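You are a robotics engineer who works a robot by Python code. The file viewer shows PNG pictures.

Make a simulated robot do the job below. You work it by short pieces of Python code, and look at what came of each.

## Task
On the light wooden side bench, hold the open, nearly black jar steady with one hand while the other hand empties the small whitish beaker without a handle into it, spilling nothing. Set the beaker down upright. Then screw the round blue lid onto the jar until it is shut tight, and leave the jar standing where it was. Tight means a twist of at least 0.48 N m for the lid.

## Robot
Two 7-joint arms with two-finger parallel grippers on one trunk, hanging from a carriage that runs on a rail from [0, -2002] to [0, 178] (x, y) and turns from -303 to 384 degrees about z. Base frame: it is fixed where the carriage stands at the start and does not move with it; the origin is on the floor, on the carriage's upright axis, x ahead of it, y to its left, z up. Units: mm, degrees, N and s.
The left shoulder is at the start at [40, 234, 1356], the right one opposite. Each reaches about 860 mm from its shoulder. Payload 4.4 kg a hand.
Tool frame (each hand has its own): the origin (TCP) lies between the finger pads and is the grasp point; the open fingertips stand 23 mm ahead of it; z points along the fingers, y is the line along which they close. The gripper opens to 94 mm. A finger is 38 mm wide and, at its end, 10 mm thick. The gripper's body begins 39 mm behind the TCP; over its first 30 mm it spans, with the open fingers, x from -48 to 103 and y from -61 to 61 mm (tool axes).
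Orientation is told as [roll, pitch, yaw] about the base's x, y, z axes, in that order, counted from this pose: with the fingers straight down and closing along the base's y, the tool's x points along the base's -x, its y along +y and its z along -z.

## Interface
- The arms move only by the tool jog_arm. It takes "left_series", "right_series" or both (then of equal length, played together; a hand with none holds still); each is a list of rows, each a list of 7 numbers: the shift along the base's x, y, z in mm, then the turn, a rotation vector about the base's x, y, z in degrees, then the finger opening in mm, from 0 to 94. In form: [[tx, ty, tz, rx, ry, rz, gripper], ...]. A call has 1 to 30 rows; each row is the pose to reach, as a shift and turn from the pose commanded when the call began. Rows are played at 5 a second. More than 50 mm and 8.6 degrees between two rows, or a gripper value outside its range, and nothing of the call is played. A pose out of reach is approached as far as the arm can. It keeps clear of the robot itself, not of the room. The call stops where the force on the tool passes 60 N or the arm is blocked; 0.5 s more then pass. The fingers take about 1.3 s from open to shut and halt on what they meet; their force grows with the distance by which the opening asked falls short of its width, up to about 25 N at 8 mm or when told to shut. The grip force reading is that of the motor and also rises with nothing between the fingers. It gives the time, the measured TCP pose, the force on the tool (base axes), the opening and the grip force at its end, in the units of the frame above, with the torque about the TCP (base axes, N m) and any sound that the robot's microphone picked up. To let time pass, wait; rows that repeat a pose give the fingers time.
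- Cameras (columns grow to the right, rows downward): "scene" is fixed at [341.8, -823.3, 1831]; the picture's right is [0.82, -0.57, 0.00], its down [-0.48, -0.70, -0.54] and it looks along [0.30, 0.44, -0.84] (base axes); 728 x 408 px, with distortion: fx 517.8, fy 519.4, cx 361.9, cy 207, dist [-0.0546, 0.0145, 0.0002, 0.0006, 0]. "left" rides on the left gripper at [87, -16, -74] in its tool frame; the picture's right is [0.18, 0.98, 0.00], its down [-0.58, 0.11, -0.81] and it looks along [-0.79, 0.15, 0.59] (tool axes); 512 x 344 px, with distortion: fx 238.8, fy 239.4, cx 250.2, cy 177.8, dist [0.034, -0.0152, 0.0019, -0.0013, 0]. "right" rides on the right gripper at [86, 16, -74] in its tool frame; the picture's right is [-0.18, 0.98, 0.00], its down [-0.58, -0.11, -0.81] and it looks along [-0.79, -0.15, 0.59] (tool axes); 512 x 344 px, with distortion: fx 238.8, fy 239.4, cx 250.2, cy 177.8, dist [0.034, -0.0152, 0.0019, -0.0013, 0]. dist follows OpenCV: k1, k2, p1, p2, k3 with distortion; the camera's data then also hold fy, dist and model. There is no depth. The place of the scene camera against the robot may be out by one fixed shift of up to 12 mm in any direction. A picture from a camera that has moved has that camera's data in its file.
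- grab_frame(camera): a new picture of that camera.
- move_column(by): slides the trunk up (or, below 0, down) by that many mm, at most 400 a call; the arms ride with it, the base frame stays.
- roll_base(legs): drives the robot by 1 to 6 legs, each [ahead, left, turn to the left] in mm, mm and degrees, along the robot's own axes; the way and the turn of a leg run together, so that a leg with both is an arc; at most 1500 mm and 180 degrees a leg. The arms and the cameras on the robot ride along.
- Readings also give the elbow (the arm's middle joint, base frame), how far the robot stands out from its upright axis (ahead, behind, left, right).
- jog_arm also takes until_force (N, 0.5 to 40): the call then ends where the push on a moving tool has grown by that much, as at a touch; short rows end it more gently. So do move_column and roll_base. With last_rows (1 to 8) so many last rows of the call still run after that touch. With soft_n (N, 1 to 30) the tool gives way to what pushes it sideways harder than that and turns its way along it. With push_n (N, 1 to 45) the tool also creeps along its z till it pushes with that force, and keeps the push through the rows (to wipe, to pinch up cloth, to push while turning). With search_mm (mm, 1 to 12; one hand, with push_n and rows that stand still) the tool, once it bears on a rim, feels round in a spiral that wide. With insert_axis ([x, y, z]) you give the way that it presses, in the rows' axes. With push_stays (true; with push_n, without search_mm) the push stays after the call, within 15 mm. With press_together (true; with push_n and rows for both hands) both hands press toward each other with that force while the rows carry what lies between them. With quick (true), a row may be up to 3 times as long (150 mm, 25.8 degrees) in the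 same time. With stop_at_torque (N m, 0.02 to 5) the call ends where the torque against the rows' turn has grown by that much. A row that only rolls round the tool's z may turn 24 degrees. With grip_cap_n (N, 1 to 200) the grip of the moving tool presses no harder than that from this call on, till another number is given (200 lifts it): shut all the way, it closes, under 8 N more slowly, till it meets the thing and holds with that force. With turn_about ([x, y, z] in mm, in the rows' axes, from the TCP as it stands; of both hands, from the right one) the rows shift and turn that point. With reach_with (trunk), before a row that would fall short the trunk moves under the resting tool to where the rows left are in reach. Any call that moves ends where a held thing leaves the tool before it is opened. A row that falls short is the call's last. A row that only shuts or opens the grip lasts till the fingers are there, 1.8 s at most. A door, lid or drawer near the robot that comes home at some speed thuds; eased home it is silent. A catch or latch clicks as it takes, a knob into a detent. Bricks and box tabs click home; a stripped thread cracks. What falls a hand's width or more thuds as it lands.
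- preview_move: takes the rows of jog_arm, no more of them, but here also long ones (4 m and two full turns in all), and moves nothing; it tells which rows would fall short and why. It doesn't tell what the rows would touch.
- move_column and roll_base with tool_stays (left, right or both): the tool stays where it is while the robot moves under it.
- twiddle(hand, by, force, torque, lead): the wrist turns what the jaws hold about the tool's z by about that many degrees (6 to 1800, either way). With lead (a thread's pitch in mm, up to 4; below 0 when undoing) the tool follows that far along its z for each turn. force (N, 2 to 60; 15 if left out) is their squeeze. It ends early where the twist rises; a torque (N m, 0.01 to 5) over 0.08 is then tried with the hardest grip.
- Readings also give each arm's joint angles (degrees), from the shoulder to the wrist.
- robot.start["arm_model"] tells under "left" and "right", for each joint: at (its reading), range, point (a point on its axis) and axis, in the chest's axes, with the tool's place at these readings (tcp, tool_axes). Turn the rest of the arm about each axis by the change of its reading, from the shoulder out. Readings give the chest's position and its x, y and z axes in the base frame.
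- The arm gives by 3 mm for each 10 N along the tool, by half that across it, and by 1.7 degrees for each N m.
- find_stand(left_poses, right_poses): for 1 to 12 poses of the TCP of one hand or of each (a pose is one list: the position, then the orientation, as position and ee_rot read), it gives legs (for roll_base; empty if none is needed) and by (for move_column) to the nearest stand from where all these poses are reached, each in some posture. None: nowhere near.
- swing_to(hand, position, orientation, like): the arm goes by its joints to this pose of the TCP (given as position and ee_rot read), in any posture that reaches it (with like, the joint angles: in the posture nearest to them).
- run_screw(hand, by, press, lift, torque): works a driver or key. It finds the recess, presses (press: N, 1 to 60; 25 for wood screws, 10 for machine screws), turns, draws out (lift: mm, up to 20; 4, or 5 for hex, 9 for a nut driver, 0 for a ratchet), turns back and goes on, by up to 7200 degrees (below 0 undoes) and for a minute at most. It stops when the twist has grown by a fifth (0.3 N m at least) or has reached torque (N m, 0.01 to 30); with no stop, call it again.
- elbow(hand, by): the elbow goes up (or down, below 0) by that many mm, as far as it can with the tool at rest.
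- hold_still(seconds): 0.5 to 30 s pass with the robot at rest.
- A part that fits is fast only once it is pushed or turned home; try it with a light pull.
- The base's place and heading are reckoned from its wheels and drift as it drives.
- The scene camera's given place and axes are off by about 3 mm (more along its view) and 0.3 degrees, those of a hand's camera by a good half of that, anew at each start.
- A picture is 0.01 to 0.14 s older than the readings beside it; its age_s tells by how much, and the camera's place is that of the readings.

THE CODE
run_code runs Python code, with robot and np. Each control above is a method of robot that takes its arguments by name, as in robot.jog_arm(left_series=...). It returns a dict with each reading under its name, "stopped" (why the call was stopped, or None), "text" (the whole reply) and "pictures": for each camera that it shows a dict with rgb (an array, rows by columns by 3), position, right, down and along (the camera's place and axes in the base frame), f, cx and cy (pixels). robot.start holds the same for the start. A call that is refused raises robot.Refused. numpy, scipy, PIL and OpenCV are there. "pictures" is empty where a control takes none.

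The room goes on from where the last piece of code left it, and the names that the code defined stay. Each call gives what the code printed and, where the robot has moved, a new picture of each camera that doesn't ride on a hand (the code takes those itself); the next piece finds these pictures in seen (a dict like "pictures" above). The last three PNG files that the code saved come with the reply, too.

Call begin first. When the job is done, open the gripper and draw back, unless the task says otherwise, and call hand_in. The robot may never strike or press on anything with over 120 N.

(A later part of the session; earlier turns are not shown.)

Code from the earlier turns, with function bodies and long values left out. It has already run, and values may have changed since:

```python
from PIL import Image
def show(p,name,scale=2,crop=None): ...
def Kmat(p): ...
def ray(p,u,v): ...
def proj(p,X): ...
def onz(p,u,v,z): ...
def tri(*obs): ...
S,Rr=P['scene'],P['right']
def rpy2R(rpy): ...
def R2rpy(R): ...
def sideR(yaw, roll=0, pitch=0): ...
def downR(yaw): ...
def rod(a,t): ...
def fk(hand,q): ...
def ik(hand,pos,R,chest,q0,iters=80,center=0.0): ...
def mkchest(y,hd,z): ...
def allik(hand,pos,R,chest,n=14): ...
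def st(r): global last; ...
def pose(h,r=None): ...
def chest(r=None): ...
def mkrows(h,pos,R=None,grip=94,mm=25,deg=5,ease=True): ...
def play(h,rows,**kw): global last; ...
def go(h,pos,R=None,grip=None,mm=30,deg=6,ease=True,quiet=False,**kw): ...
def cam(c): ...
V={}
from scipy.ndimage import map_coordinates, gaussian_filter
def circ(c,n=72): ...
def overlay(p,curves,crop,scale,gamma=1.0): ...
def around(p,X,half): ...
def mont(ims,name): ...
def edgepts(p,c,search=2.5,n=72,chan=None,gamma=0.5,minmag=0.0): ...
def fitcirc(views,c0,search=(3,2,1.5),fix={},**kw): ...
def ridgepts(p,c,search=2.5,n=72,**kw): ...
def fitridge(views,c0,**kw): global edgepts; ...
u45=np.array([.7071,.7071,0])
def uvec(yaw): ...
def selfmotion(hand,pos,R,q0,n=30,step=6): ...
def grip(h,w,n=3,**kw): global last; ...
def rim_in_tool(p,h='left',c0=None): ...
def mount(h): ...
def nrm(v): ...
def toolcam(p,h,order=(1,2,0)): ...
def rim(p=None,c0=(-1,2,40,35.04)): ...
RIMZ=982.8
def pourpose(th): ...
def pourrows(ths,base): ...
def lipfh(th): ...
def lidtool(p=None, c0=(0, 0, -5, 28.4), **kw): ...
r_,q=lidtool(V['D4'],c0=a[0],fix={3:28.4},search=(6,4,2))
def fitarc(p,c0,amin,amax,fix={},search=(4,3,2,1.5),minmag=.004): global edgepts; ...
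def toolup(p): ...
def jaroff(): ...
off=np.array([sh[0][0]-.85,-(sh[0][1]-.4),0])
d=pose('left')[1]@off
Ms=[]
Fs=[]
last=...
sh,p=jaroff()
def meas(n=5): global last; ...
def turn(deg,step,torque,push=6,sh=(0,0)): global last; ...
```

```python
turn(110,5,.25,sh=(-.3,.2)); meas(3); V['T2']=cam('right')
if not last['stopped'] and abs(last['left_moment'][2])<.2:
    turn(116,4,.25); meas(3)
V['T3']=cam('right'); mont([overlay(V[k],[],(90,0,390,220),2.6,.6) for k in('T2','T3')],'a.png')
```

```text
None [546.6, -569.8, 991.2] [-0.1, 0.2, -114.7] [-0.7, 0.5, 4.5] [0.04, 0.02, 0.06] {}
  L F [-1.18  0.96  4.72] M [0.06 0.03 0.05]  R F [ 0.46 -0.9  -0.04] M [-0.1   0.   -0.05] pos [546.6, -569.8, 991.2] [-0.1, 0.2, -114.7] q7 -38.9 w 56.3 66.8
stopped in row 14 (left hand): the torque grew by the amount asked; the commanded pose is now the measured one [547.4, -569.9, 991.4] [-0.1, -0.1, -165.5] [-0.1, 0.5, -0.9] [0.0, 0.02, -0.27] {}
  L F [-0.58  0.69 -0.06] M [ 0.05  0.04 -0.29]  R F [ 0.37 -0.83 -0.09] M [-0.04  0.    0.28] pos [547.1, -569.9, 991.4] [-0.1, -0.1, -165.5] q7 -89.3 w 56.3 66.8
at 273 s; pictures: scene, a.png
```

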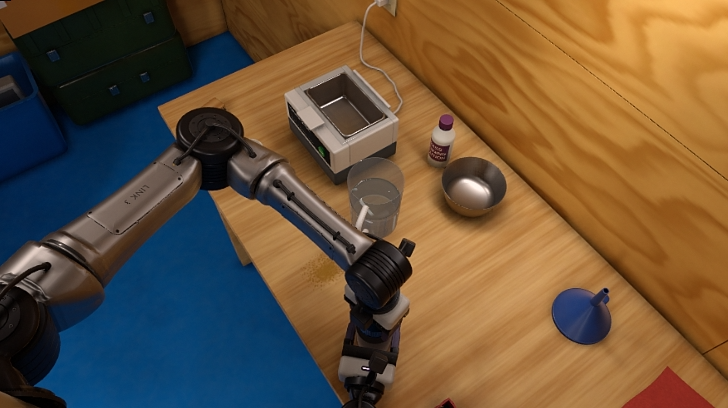

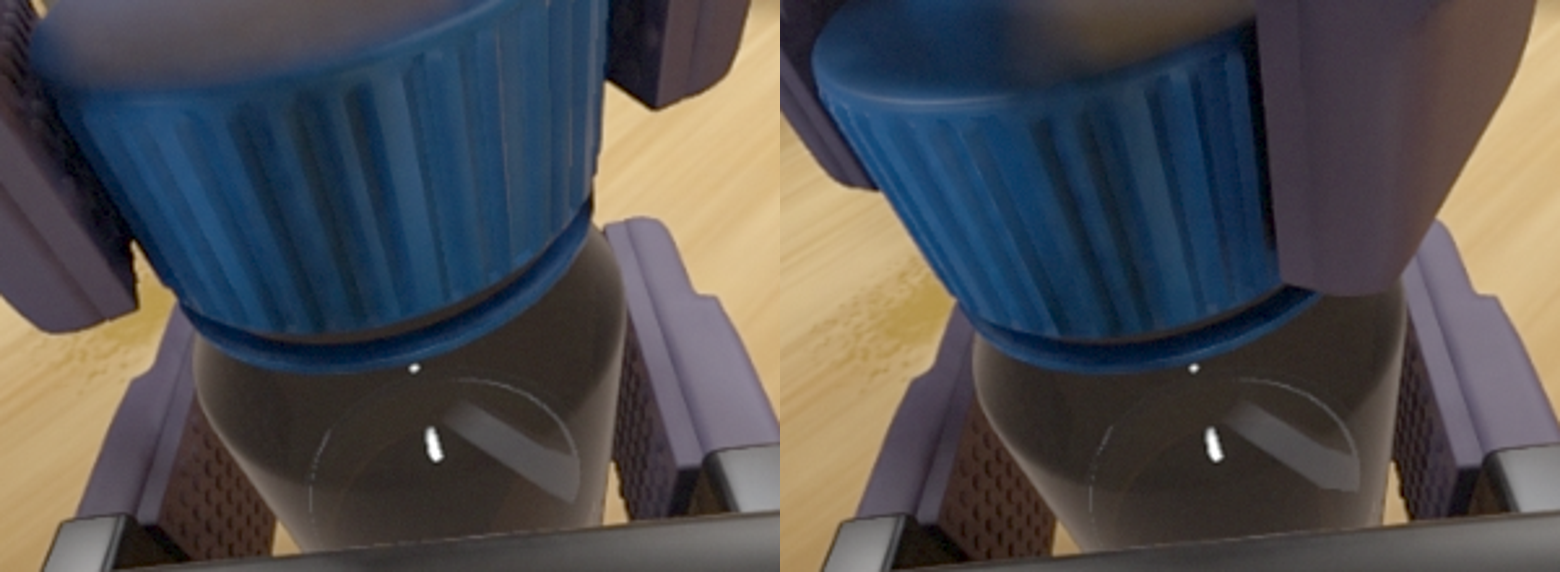

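```python
for i in range(14):
    last=robot.jog_arm(left_series=[[0,0,0,0,0,-.5,0],[0,0,0,0,0,-1.0,0]])
    m0=last['left_moment'][2]; A=meas(3); print(i,'first',m0)
    if A[5]>.6: break
V['T4']=cam('right'); mont([overlay(V[k],[],(90,0,390,220),2.6,.6) for k in('T3','T4')],'a.png')
```

```text
L F [0.01 0.55 0.02] M [ 0.04  0.04 -0.14]  R F [ 0.12 -0.37  0.04] M [-0.04 -0.    0.14] pos [547.0, -569.9, 991.4] [0.0, 0.2, -165.6] q7 -89.6 w 56.3 66.8
0 first -0.08
  L F [ 0.02 -0.07  0.04] M [ 0.03 -0.01  0.27]  R F [-0.24 -0.53  0.71] M [-0.07  0.06 -0.25] pos [547.4, -570.0, 991.4] [-0.1, 0.1, -167.1] q7 -91.1 w 56.3 66.8
1 first 0.28
  L F [-0.13  0.12 -0.07] M [-0.01 -0.01  0.32]  R F [ 0.5  -0.34  0.77] M [-0.01  0.02 -0.34] pos [547.5, -569.9, 991.4] [-0.2, 0.1, -168.1] q7 -92.0 w 56.3 66.8
2 first 0.44
  L F [-0.73 -0.19 -0.01] M [ 0.01 -0.03  0.45]  R F [0.55 0.27 1.06] M [-0.02  0.03 -0.45] pos [547.6, -569.8, 991.4] [-0.2, 0.1, -169.0] q7 -93.0 w 56.2 66.8
3 first 0.48
  L F [-0.91 -0.08 -0.03] M [0.02 0.02 0.33]  R F [ 0.81 -0.19  1.14] M [-0.02  0.04 -0.33] pos [547.7, -569.8, 991.4] [-0.1, 0.2, -169.8] q7 -93.9 w 56.2 66.8
4 first 0.48
  L F [-0.67  0.58  0.08] M [-0.04  0.03  0.44]  R F [ 0.91 -0.99  0.82] M [ 0.03 -0.02 -0.45] pos [547.6, -570.0, 991.3] [-0.1, 0.1, -171.1] q7 -95.0 w 56.2 66.8
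5 first 0.53
  L F [-0.74  0.42  0.01] M [-0.01  0.02  0.46]  R F [ 0.67 -0.97  0.87] M [-0.01 -0.02 -0.49] pos [547.7, -570.0, 991.3] [-0.2, 0.0, -171.9] q7 -95.9 w 56.2 66.8
6 first 0.56
  L F [ 1.14 -1.58 -0.15] M [-0.02  0.11  0.43]  R F [-0.88  0.88  1.07] M [-0.05 -0.2  -0.42] pos [547.1, -569.5, 991.4] [0.1, 0.3, -173.0] q7 -96.9 w 56.2 66.8
7 first 0.58
  L F [ 0.13 -0.29  0.08] M [ 0.   -0.02  0.57]  R F [-0.3   0.1   1.45] M [-0.04  0.03 -0.56] pos [547.5, -569.9, 991.3] [0.0, 0.1, -173.9] q7 -97.9 w 56.2 66.8
8 first 0.63
  L F [-0.46 -0.32 -0.01] M [-0.02 -0.07  0.65]  R F [ 0.63 -0.24  1.36] M [-0.03  0.14 -0.64] pos [547.7, -569.9, 991.3] [-0.1, 0.1, -175.0] q7 -99.0 w 56.2 66.8
9 first 0.71
at 294 s; pictures: scene, a.png
```

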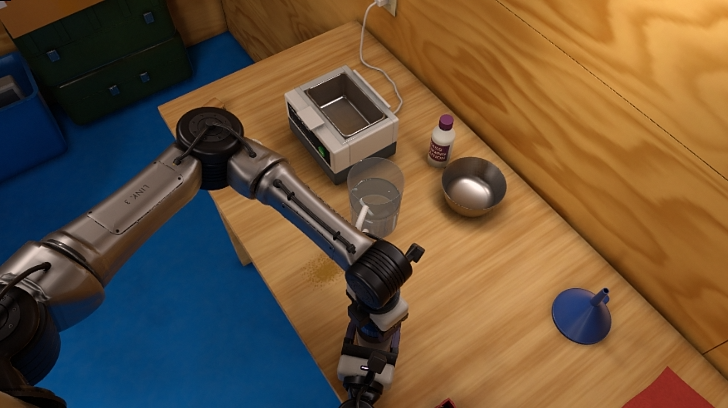

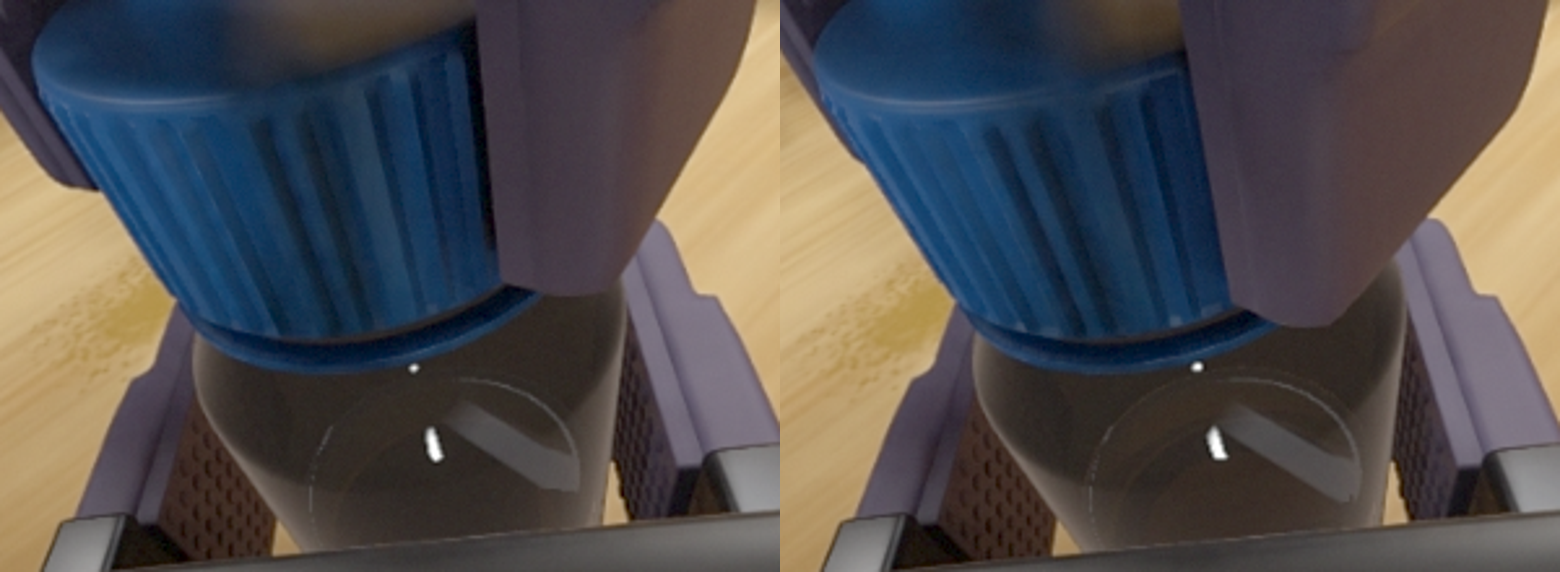

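```python
grip('left',62,3); grip('left',76,2)
go('left',pose('left')[0]+[0,0,45],None,mm=10,until_force=5)
V['E1']=cam('left'); V['E1r']=cam('right')
go('left',(570,-545,1130),None,mm=25)
grip('right',72,3); grip('right',94,3); V['E2r']=cam('right')
go('right',pose('right')[0]-u45*85+[0,0,3],None,mm=12); V['E3r']=cam('right')
mont([overlay(V['E1'],[],(130,0,380,220),3,.6),overlay(V['E2r'],[],(100,0,350,220),3,.6)],'a.png'); mont([overlay(V['E3r'],[],(0,0,512,344),2.5,.7)],'b.png')
```

```text
left grip None w 62.3 g 0.1 F [-0.27, 0.12, -0.02] M [-0.03, 0.01, -0.01] []
left grip None w 76.1 g 0.1 F [-0.06, 0.28, -0.05] M [0.03, 0.02, 0.02] []
left stop: None pos [ 546.8 -570.6 1035.7] err [-0.9 -0.7 -0.6] rerr None F [0.2, -0.7, 0.2] M [0.03, -0.03, 0.0] w 76.1 q [ 77.  52. -85. 110.  81. -88. -98.]
left stop: None pos [ 569.8 -545.2 1129.3] err [-0.2 -0.2 -0.7] rerr None F [-0.5, 0.1, 0.4] M [0.01, 0.0, 0.01] w 76.1 q [  87.   55.  -81.  107.   90.  -96. -104.]
right grip None w 71.9 g 0.0 F [0.02, -0.37, 0.07] M [-0.02, 0.02, 0.0] []
right grip None w 94.2 g 0.1 F [-0.24, 0.05, -0.19] M [-0.02, 0.0, 0.01] []
right stop: None pos [ 481.7 -631.8  922.9] err [-2.4  1.6 -0.3] rerr None F [-1.0, -0.6, -0.4] M [0.01, -0.04, -0.01] w 94.2 q [ 32.  10. -72.  88. -58.  -5. -89.]
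at 305 s; pictures: scene, a.png, b.png
```

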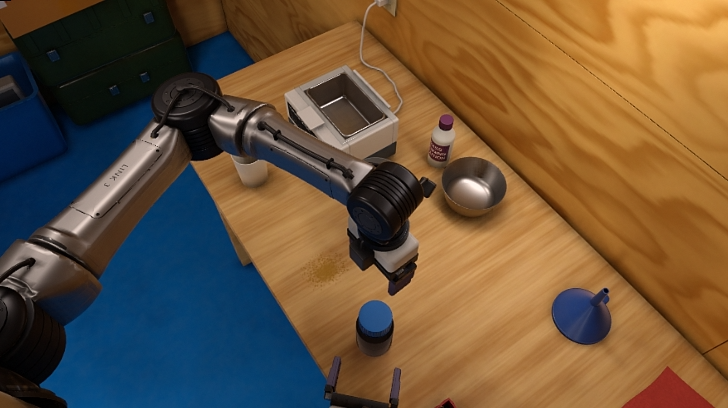

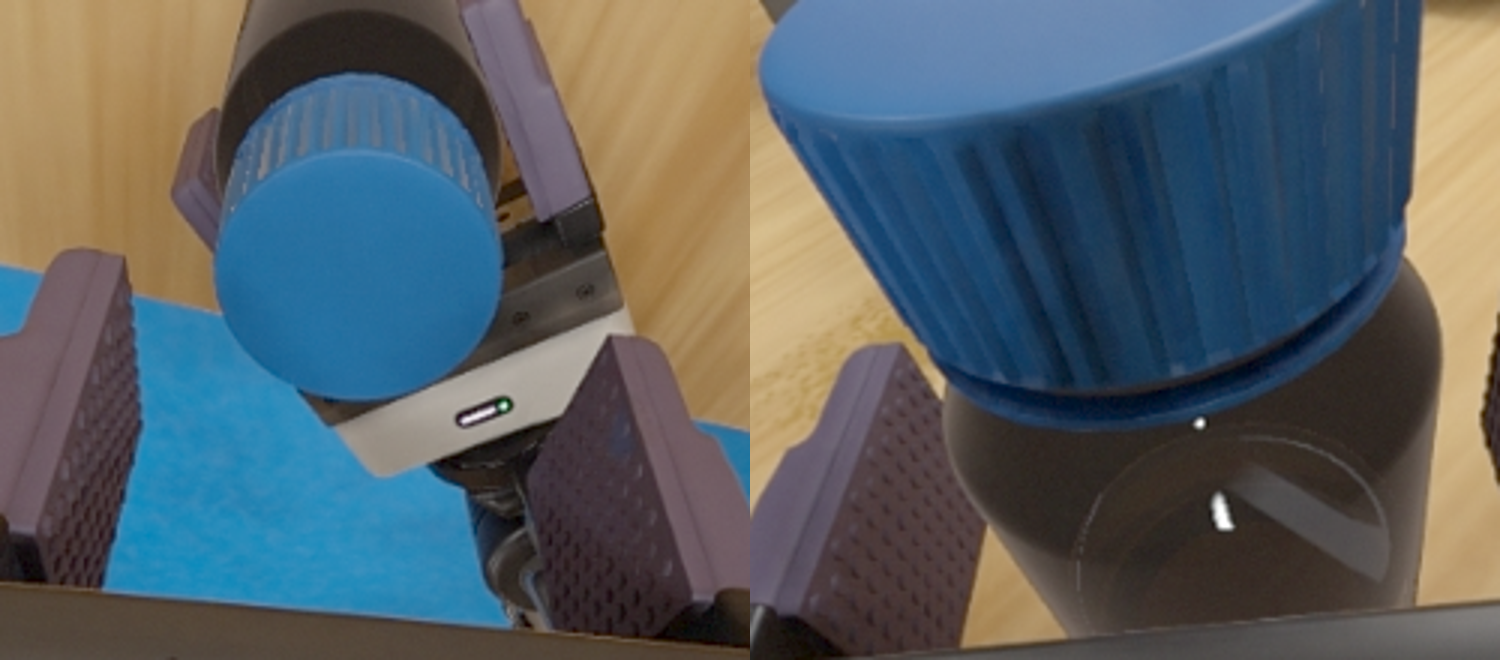

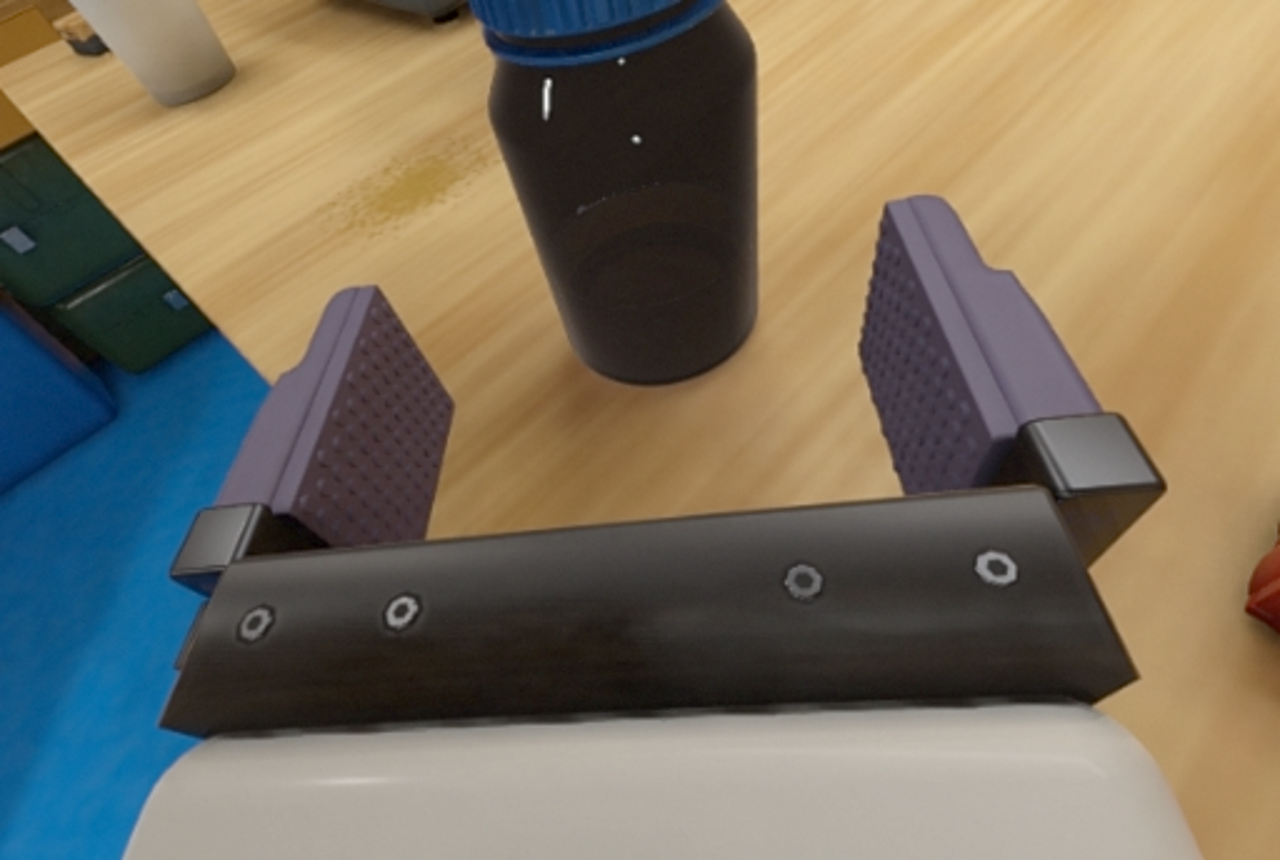

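```python
go('right',(450,-665,1030),sideR(45,0,5)); V['E4r']=cam('right')
go('right',(400,-760,1100),sideR(40,0,5))
go('left',(560,-480,1190),None,grip=94)
V['Es']=cam('scene')
print('lid top',fitcirc([V['E1'],V['E4r']],[548,-570,985.3,28.4],fix={3:28.4},minmag=.02))
mont([overlay(S,[],(280,230,480,400),4,.8),overlay(V['Es'],[],(280,230,480,400),4,.8)],'a.png'); show(V['E4r'],'b.png')
dd=np.abs(gaussian_filter(S['rgb'].astype(float),(1,1,0))-gaussian_filter(V['Es']['rgb'].astype(float),(1,1,0))).max(2)
Image.fromarray(np.clip(dd*4,0,255).astype(np.uint8)).resize((1456,816)).save('c.png')
```

```text
right stop: None pos [ 449.2 -665.  1030.8] err [-0.8  0.   0.8] rerr [-0.14 -0.29  0.01] F [-0.2, 0.2, -0.4] M [-0.05, 0.0, -0.01] w 94.2 q [ 59.  21. -94. 111. -28. -28. -93.]
right stop: None pos [ 402.3 -760.9 1099.6] err [ 2.3 -0.9 -0.4] rerr [ 0.03  0.28 -0.01] F [-0.1, -0.5, 0.6] M [-0.01, 0.01, 0.02] w 94.2 q [ 67.  38. -95. 130. -20. -35. -94.]
left stop: None pos [ 561.7 -479.1 1191.3] err [1.7 0.9 1.3] rerr None F [0.1, 0.5, 0.7] M [-0.03, -0.03, -0.02] w 93.9 q [  91.   64.  -77.  110.   95. -103. -109.]
lid top (array([ 548.33, -569.46,  986.01,   28.4 ]), 0.33, 129)
at 310 s; pictures: scene, a.png, b.png, c.png
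```

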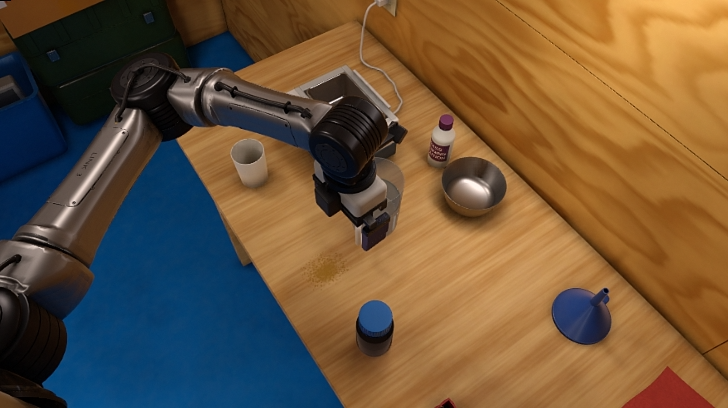

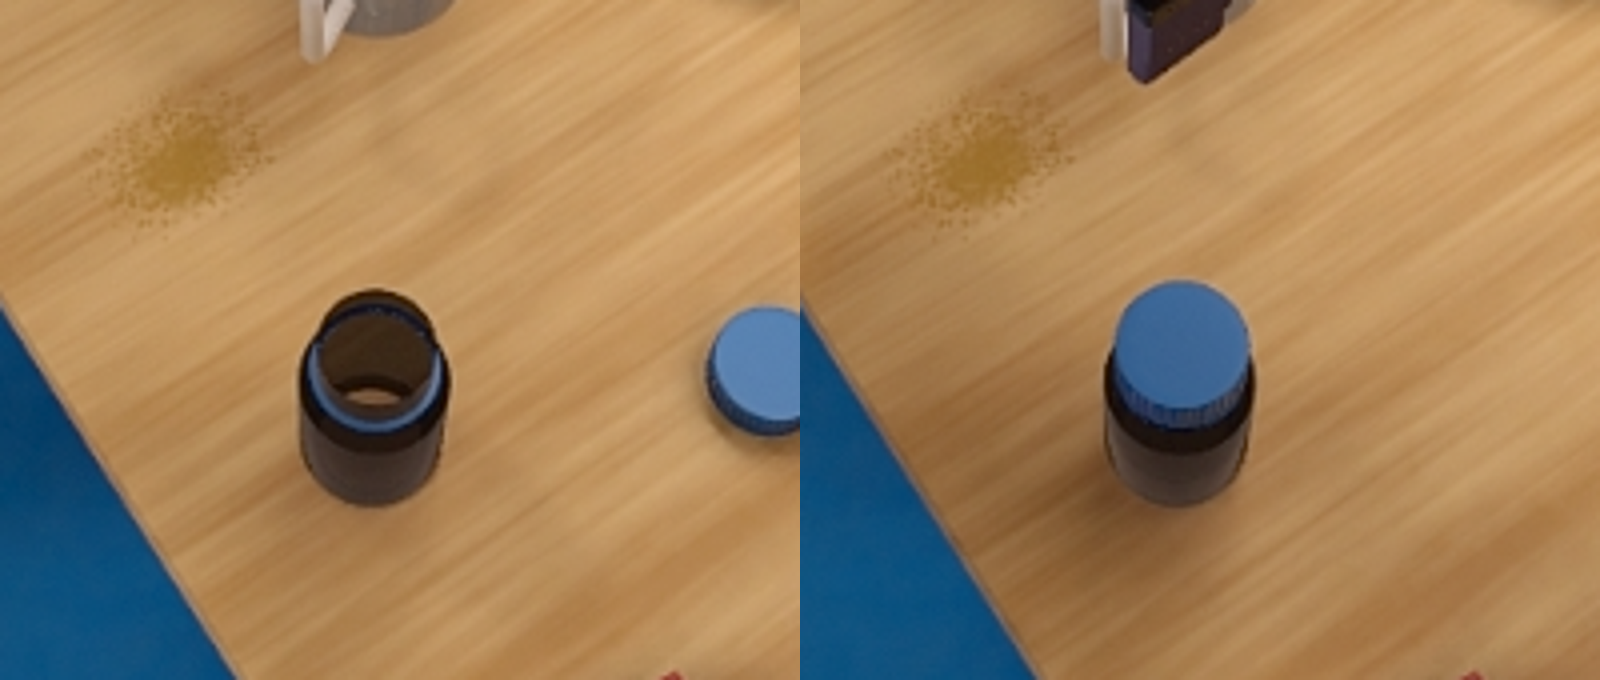

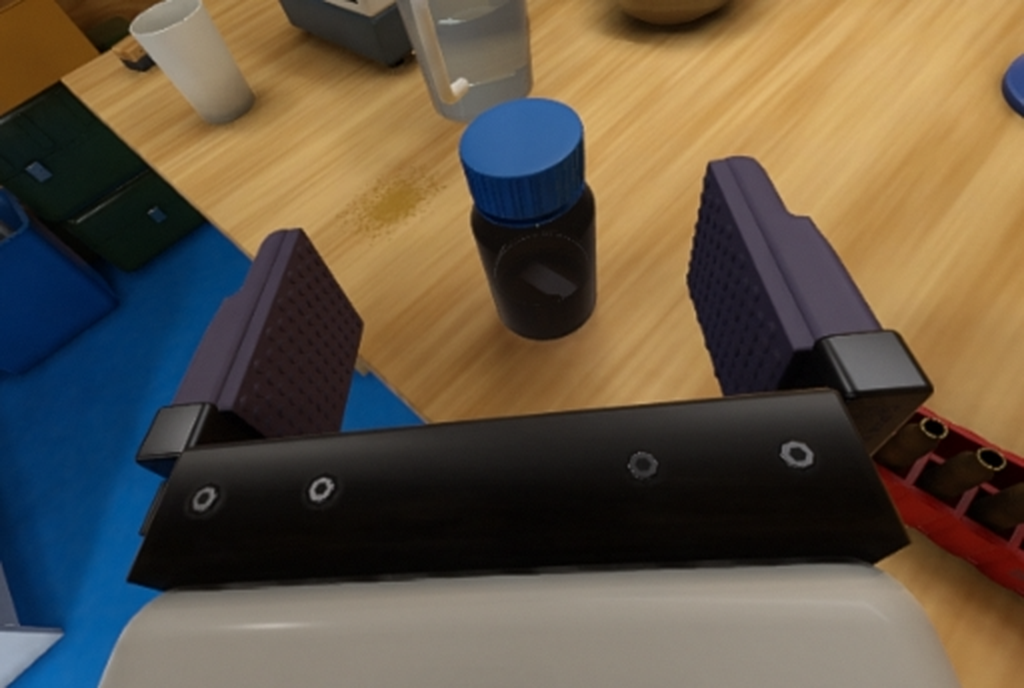

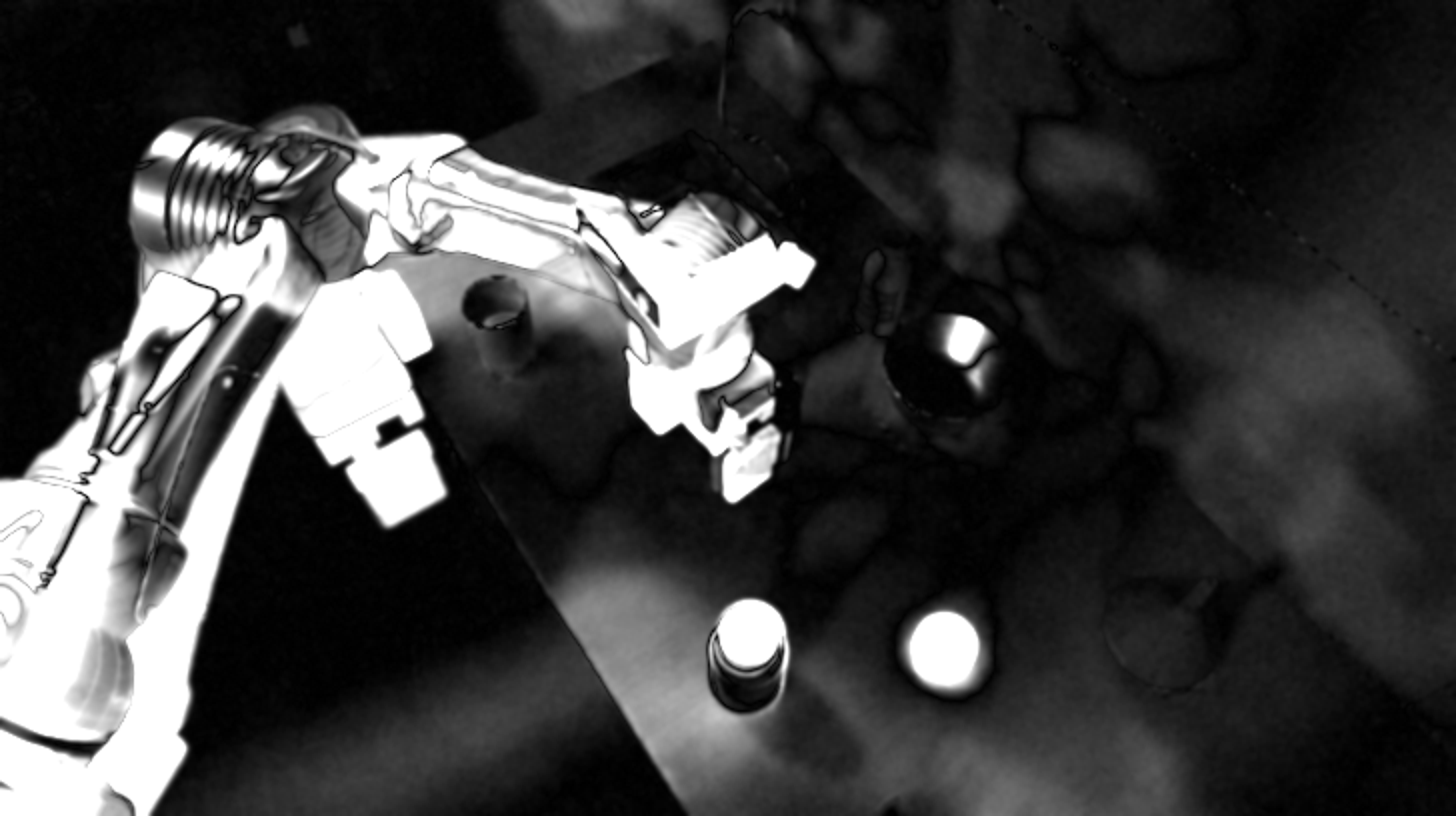

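Request:
hand_in()

```text
Handed in.
```

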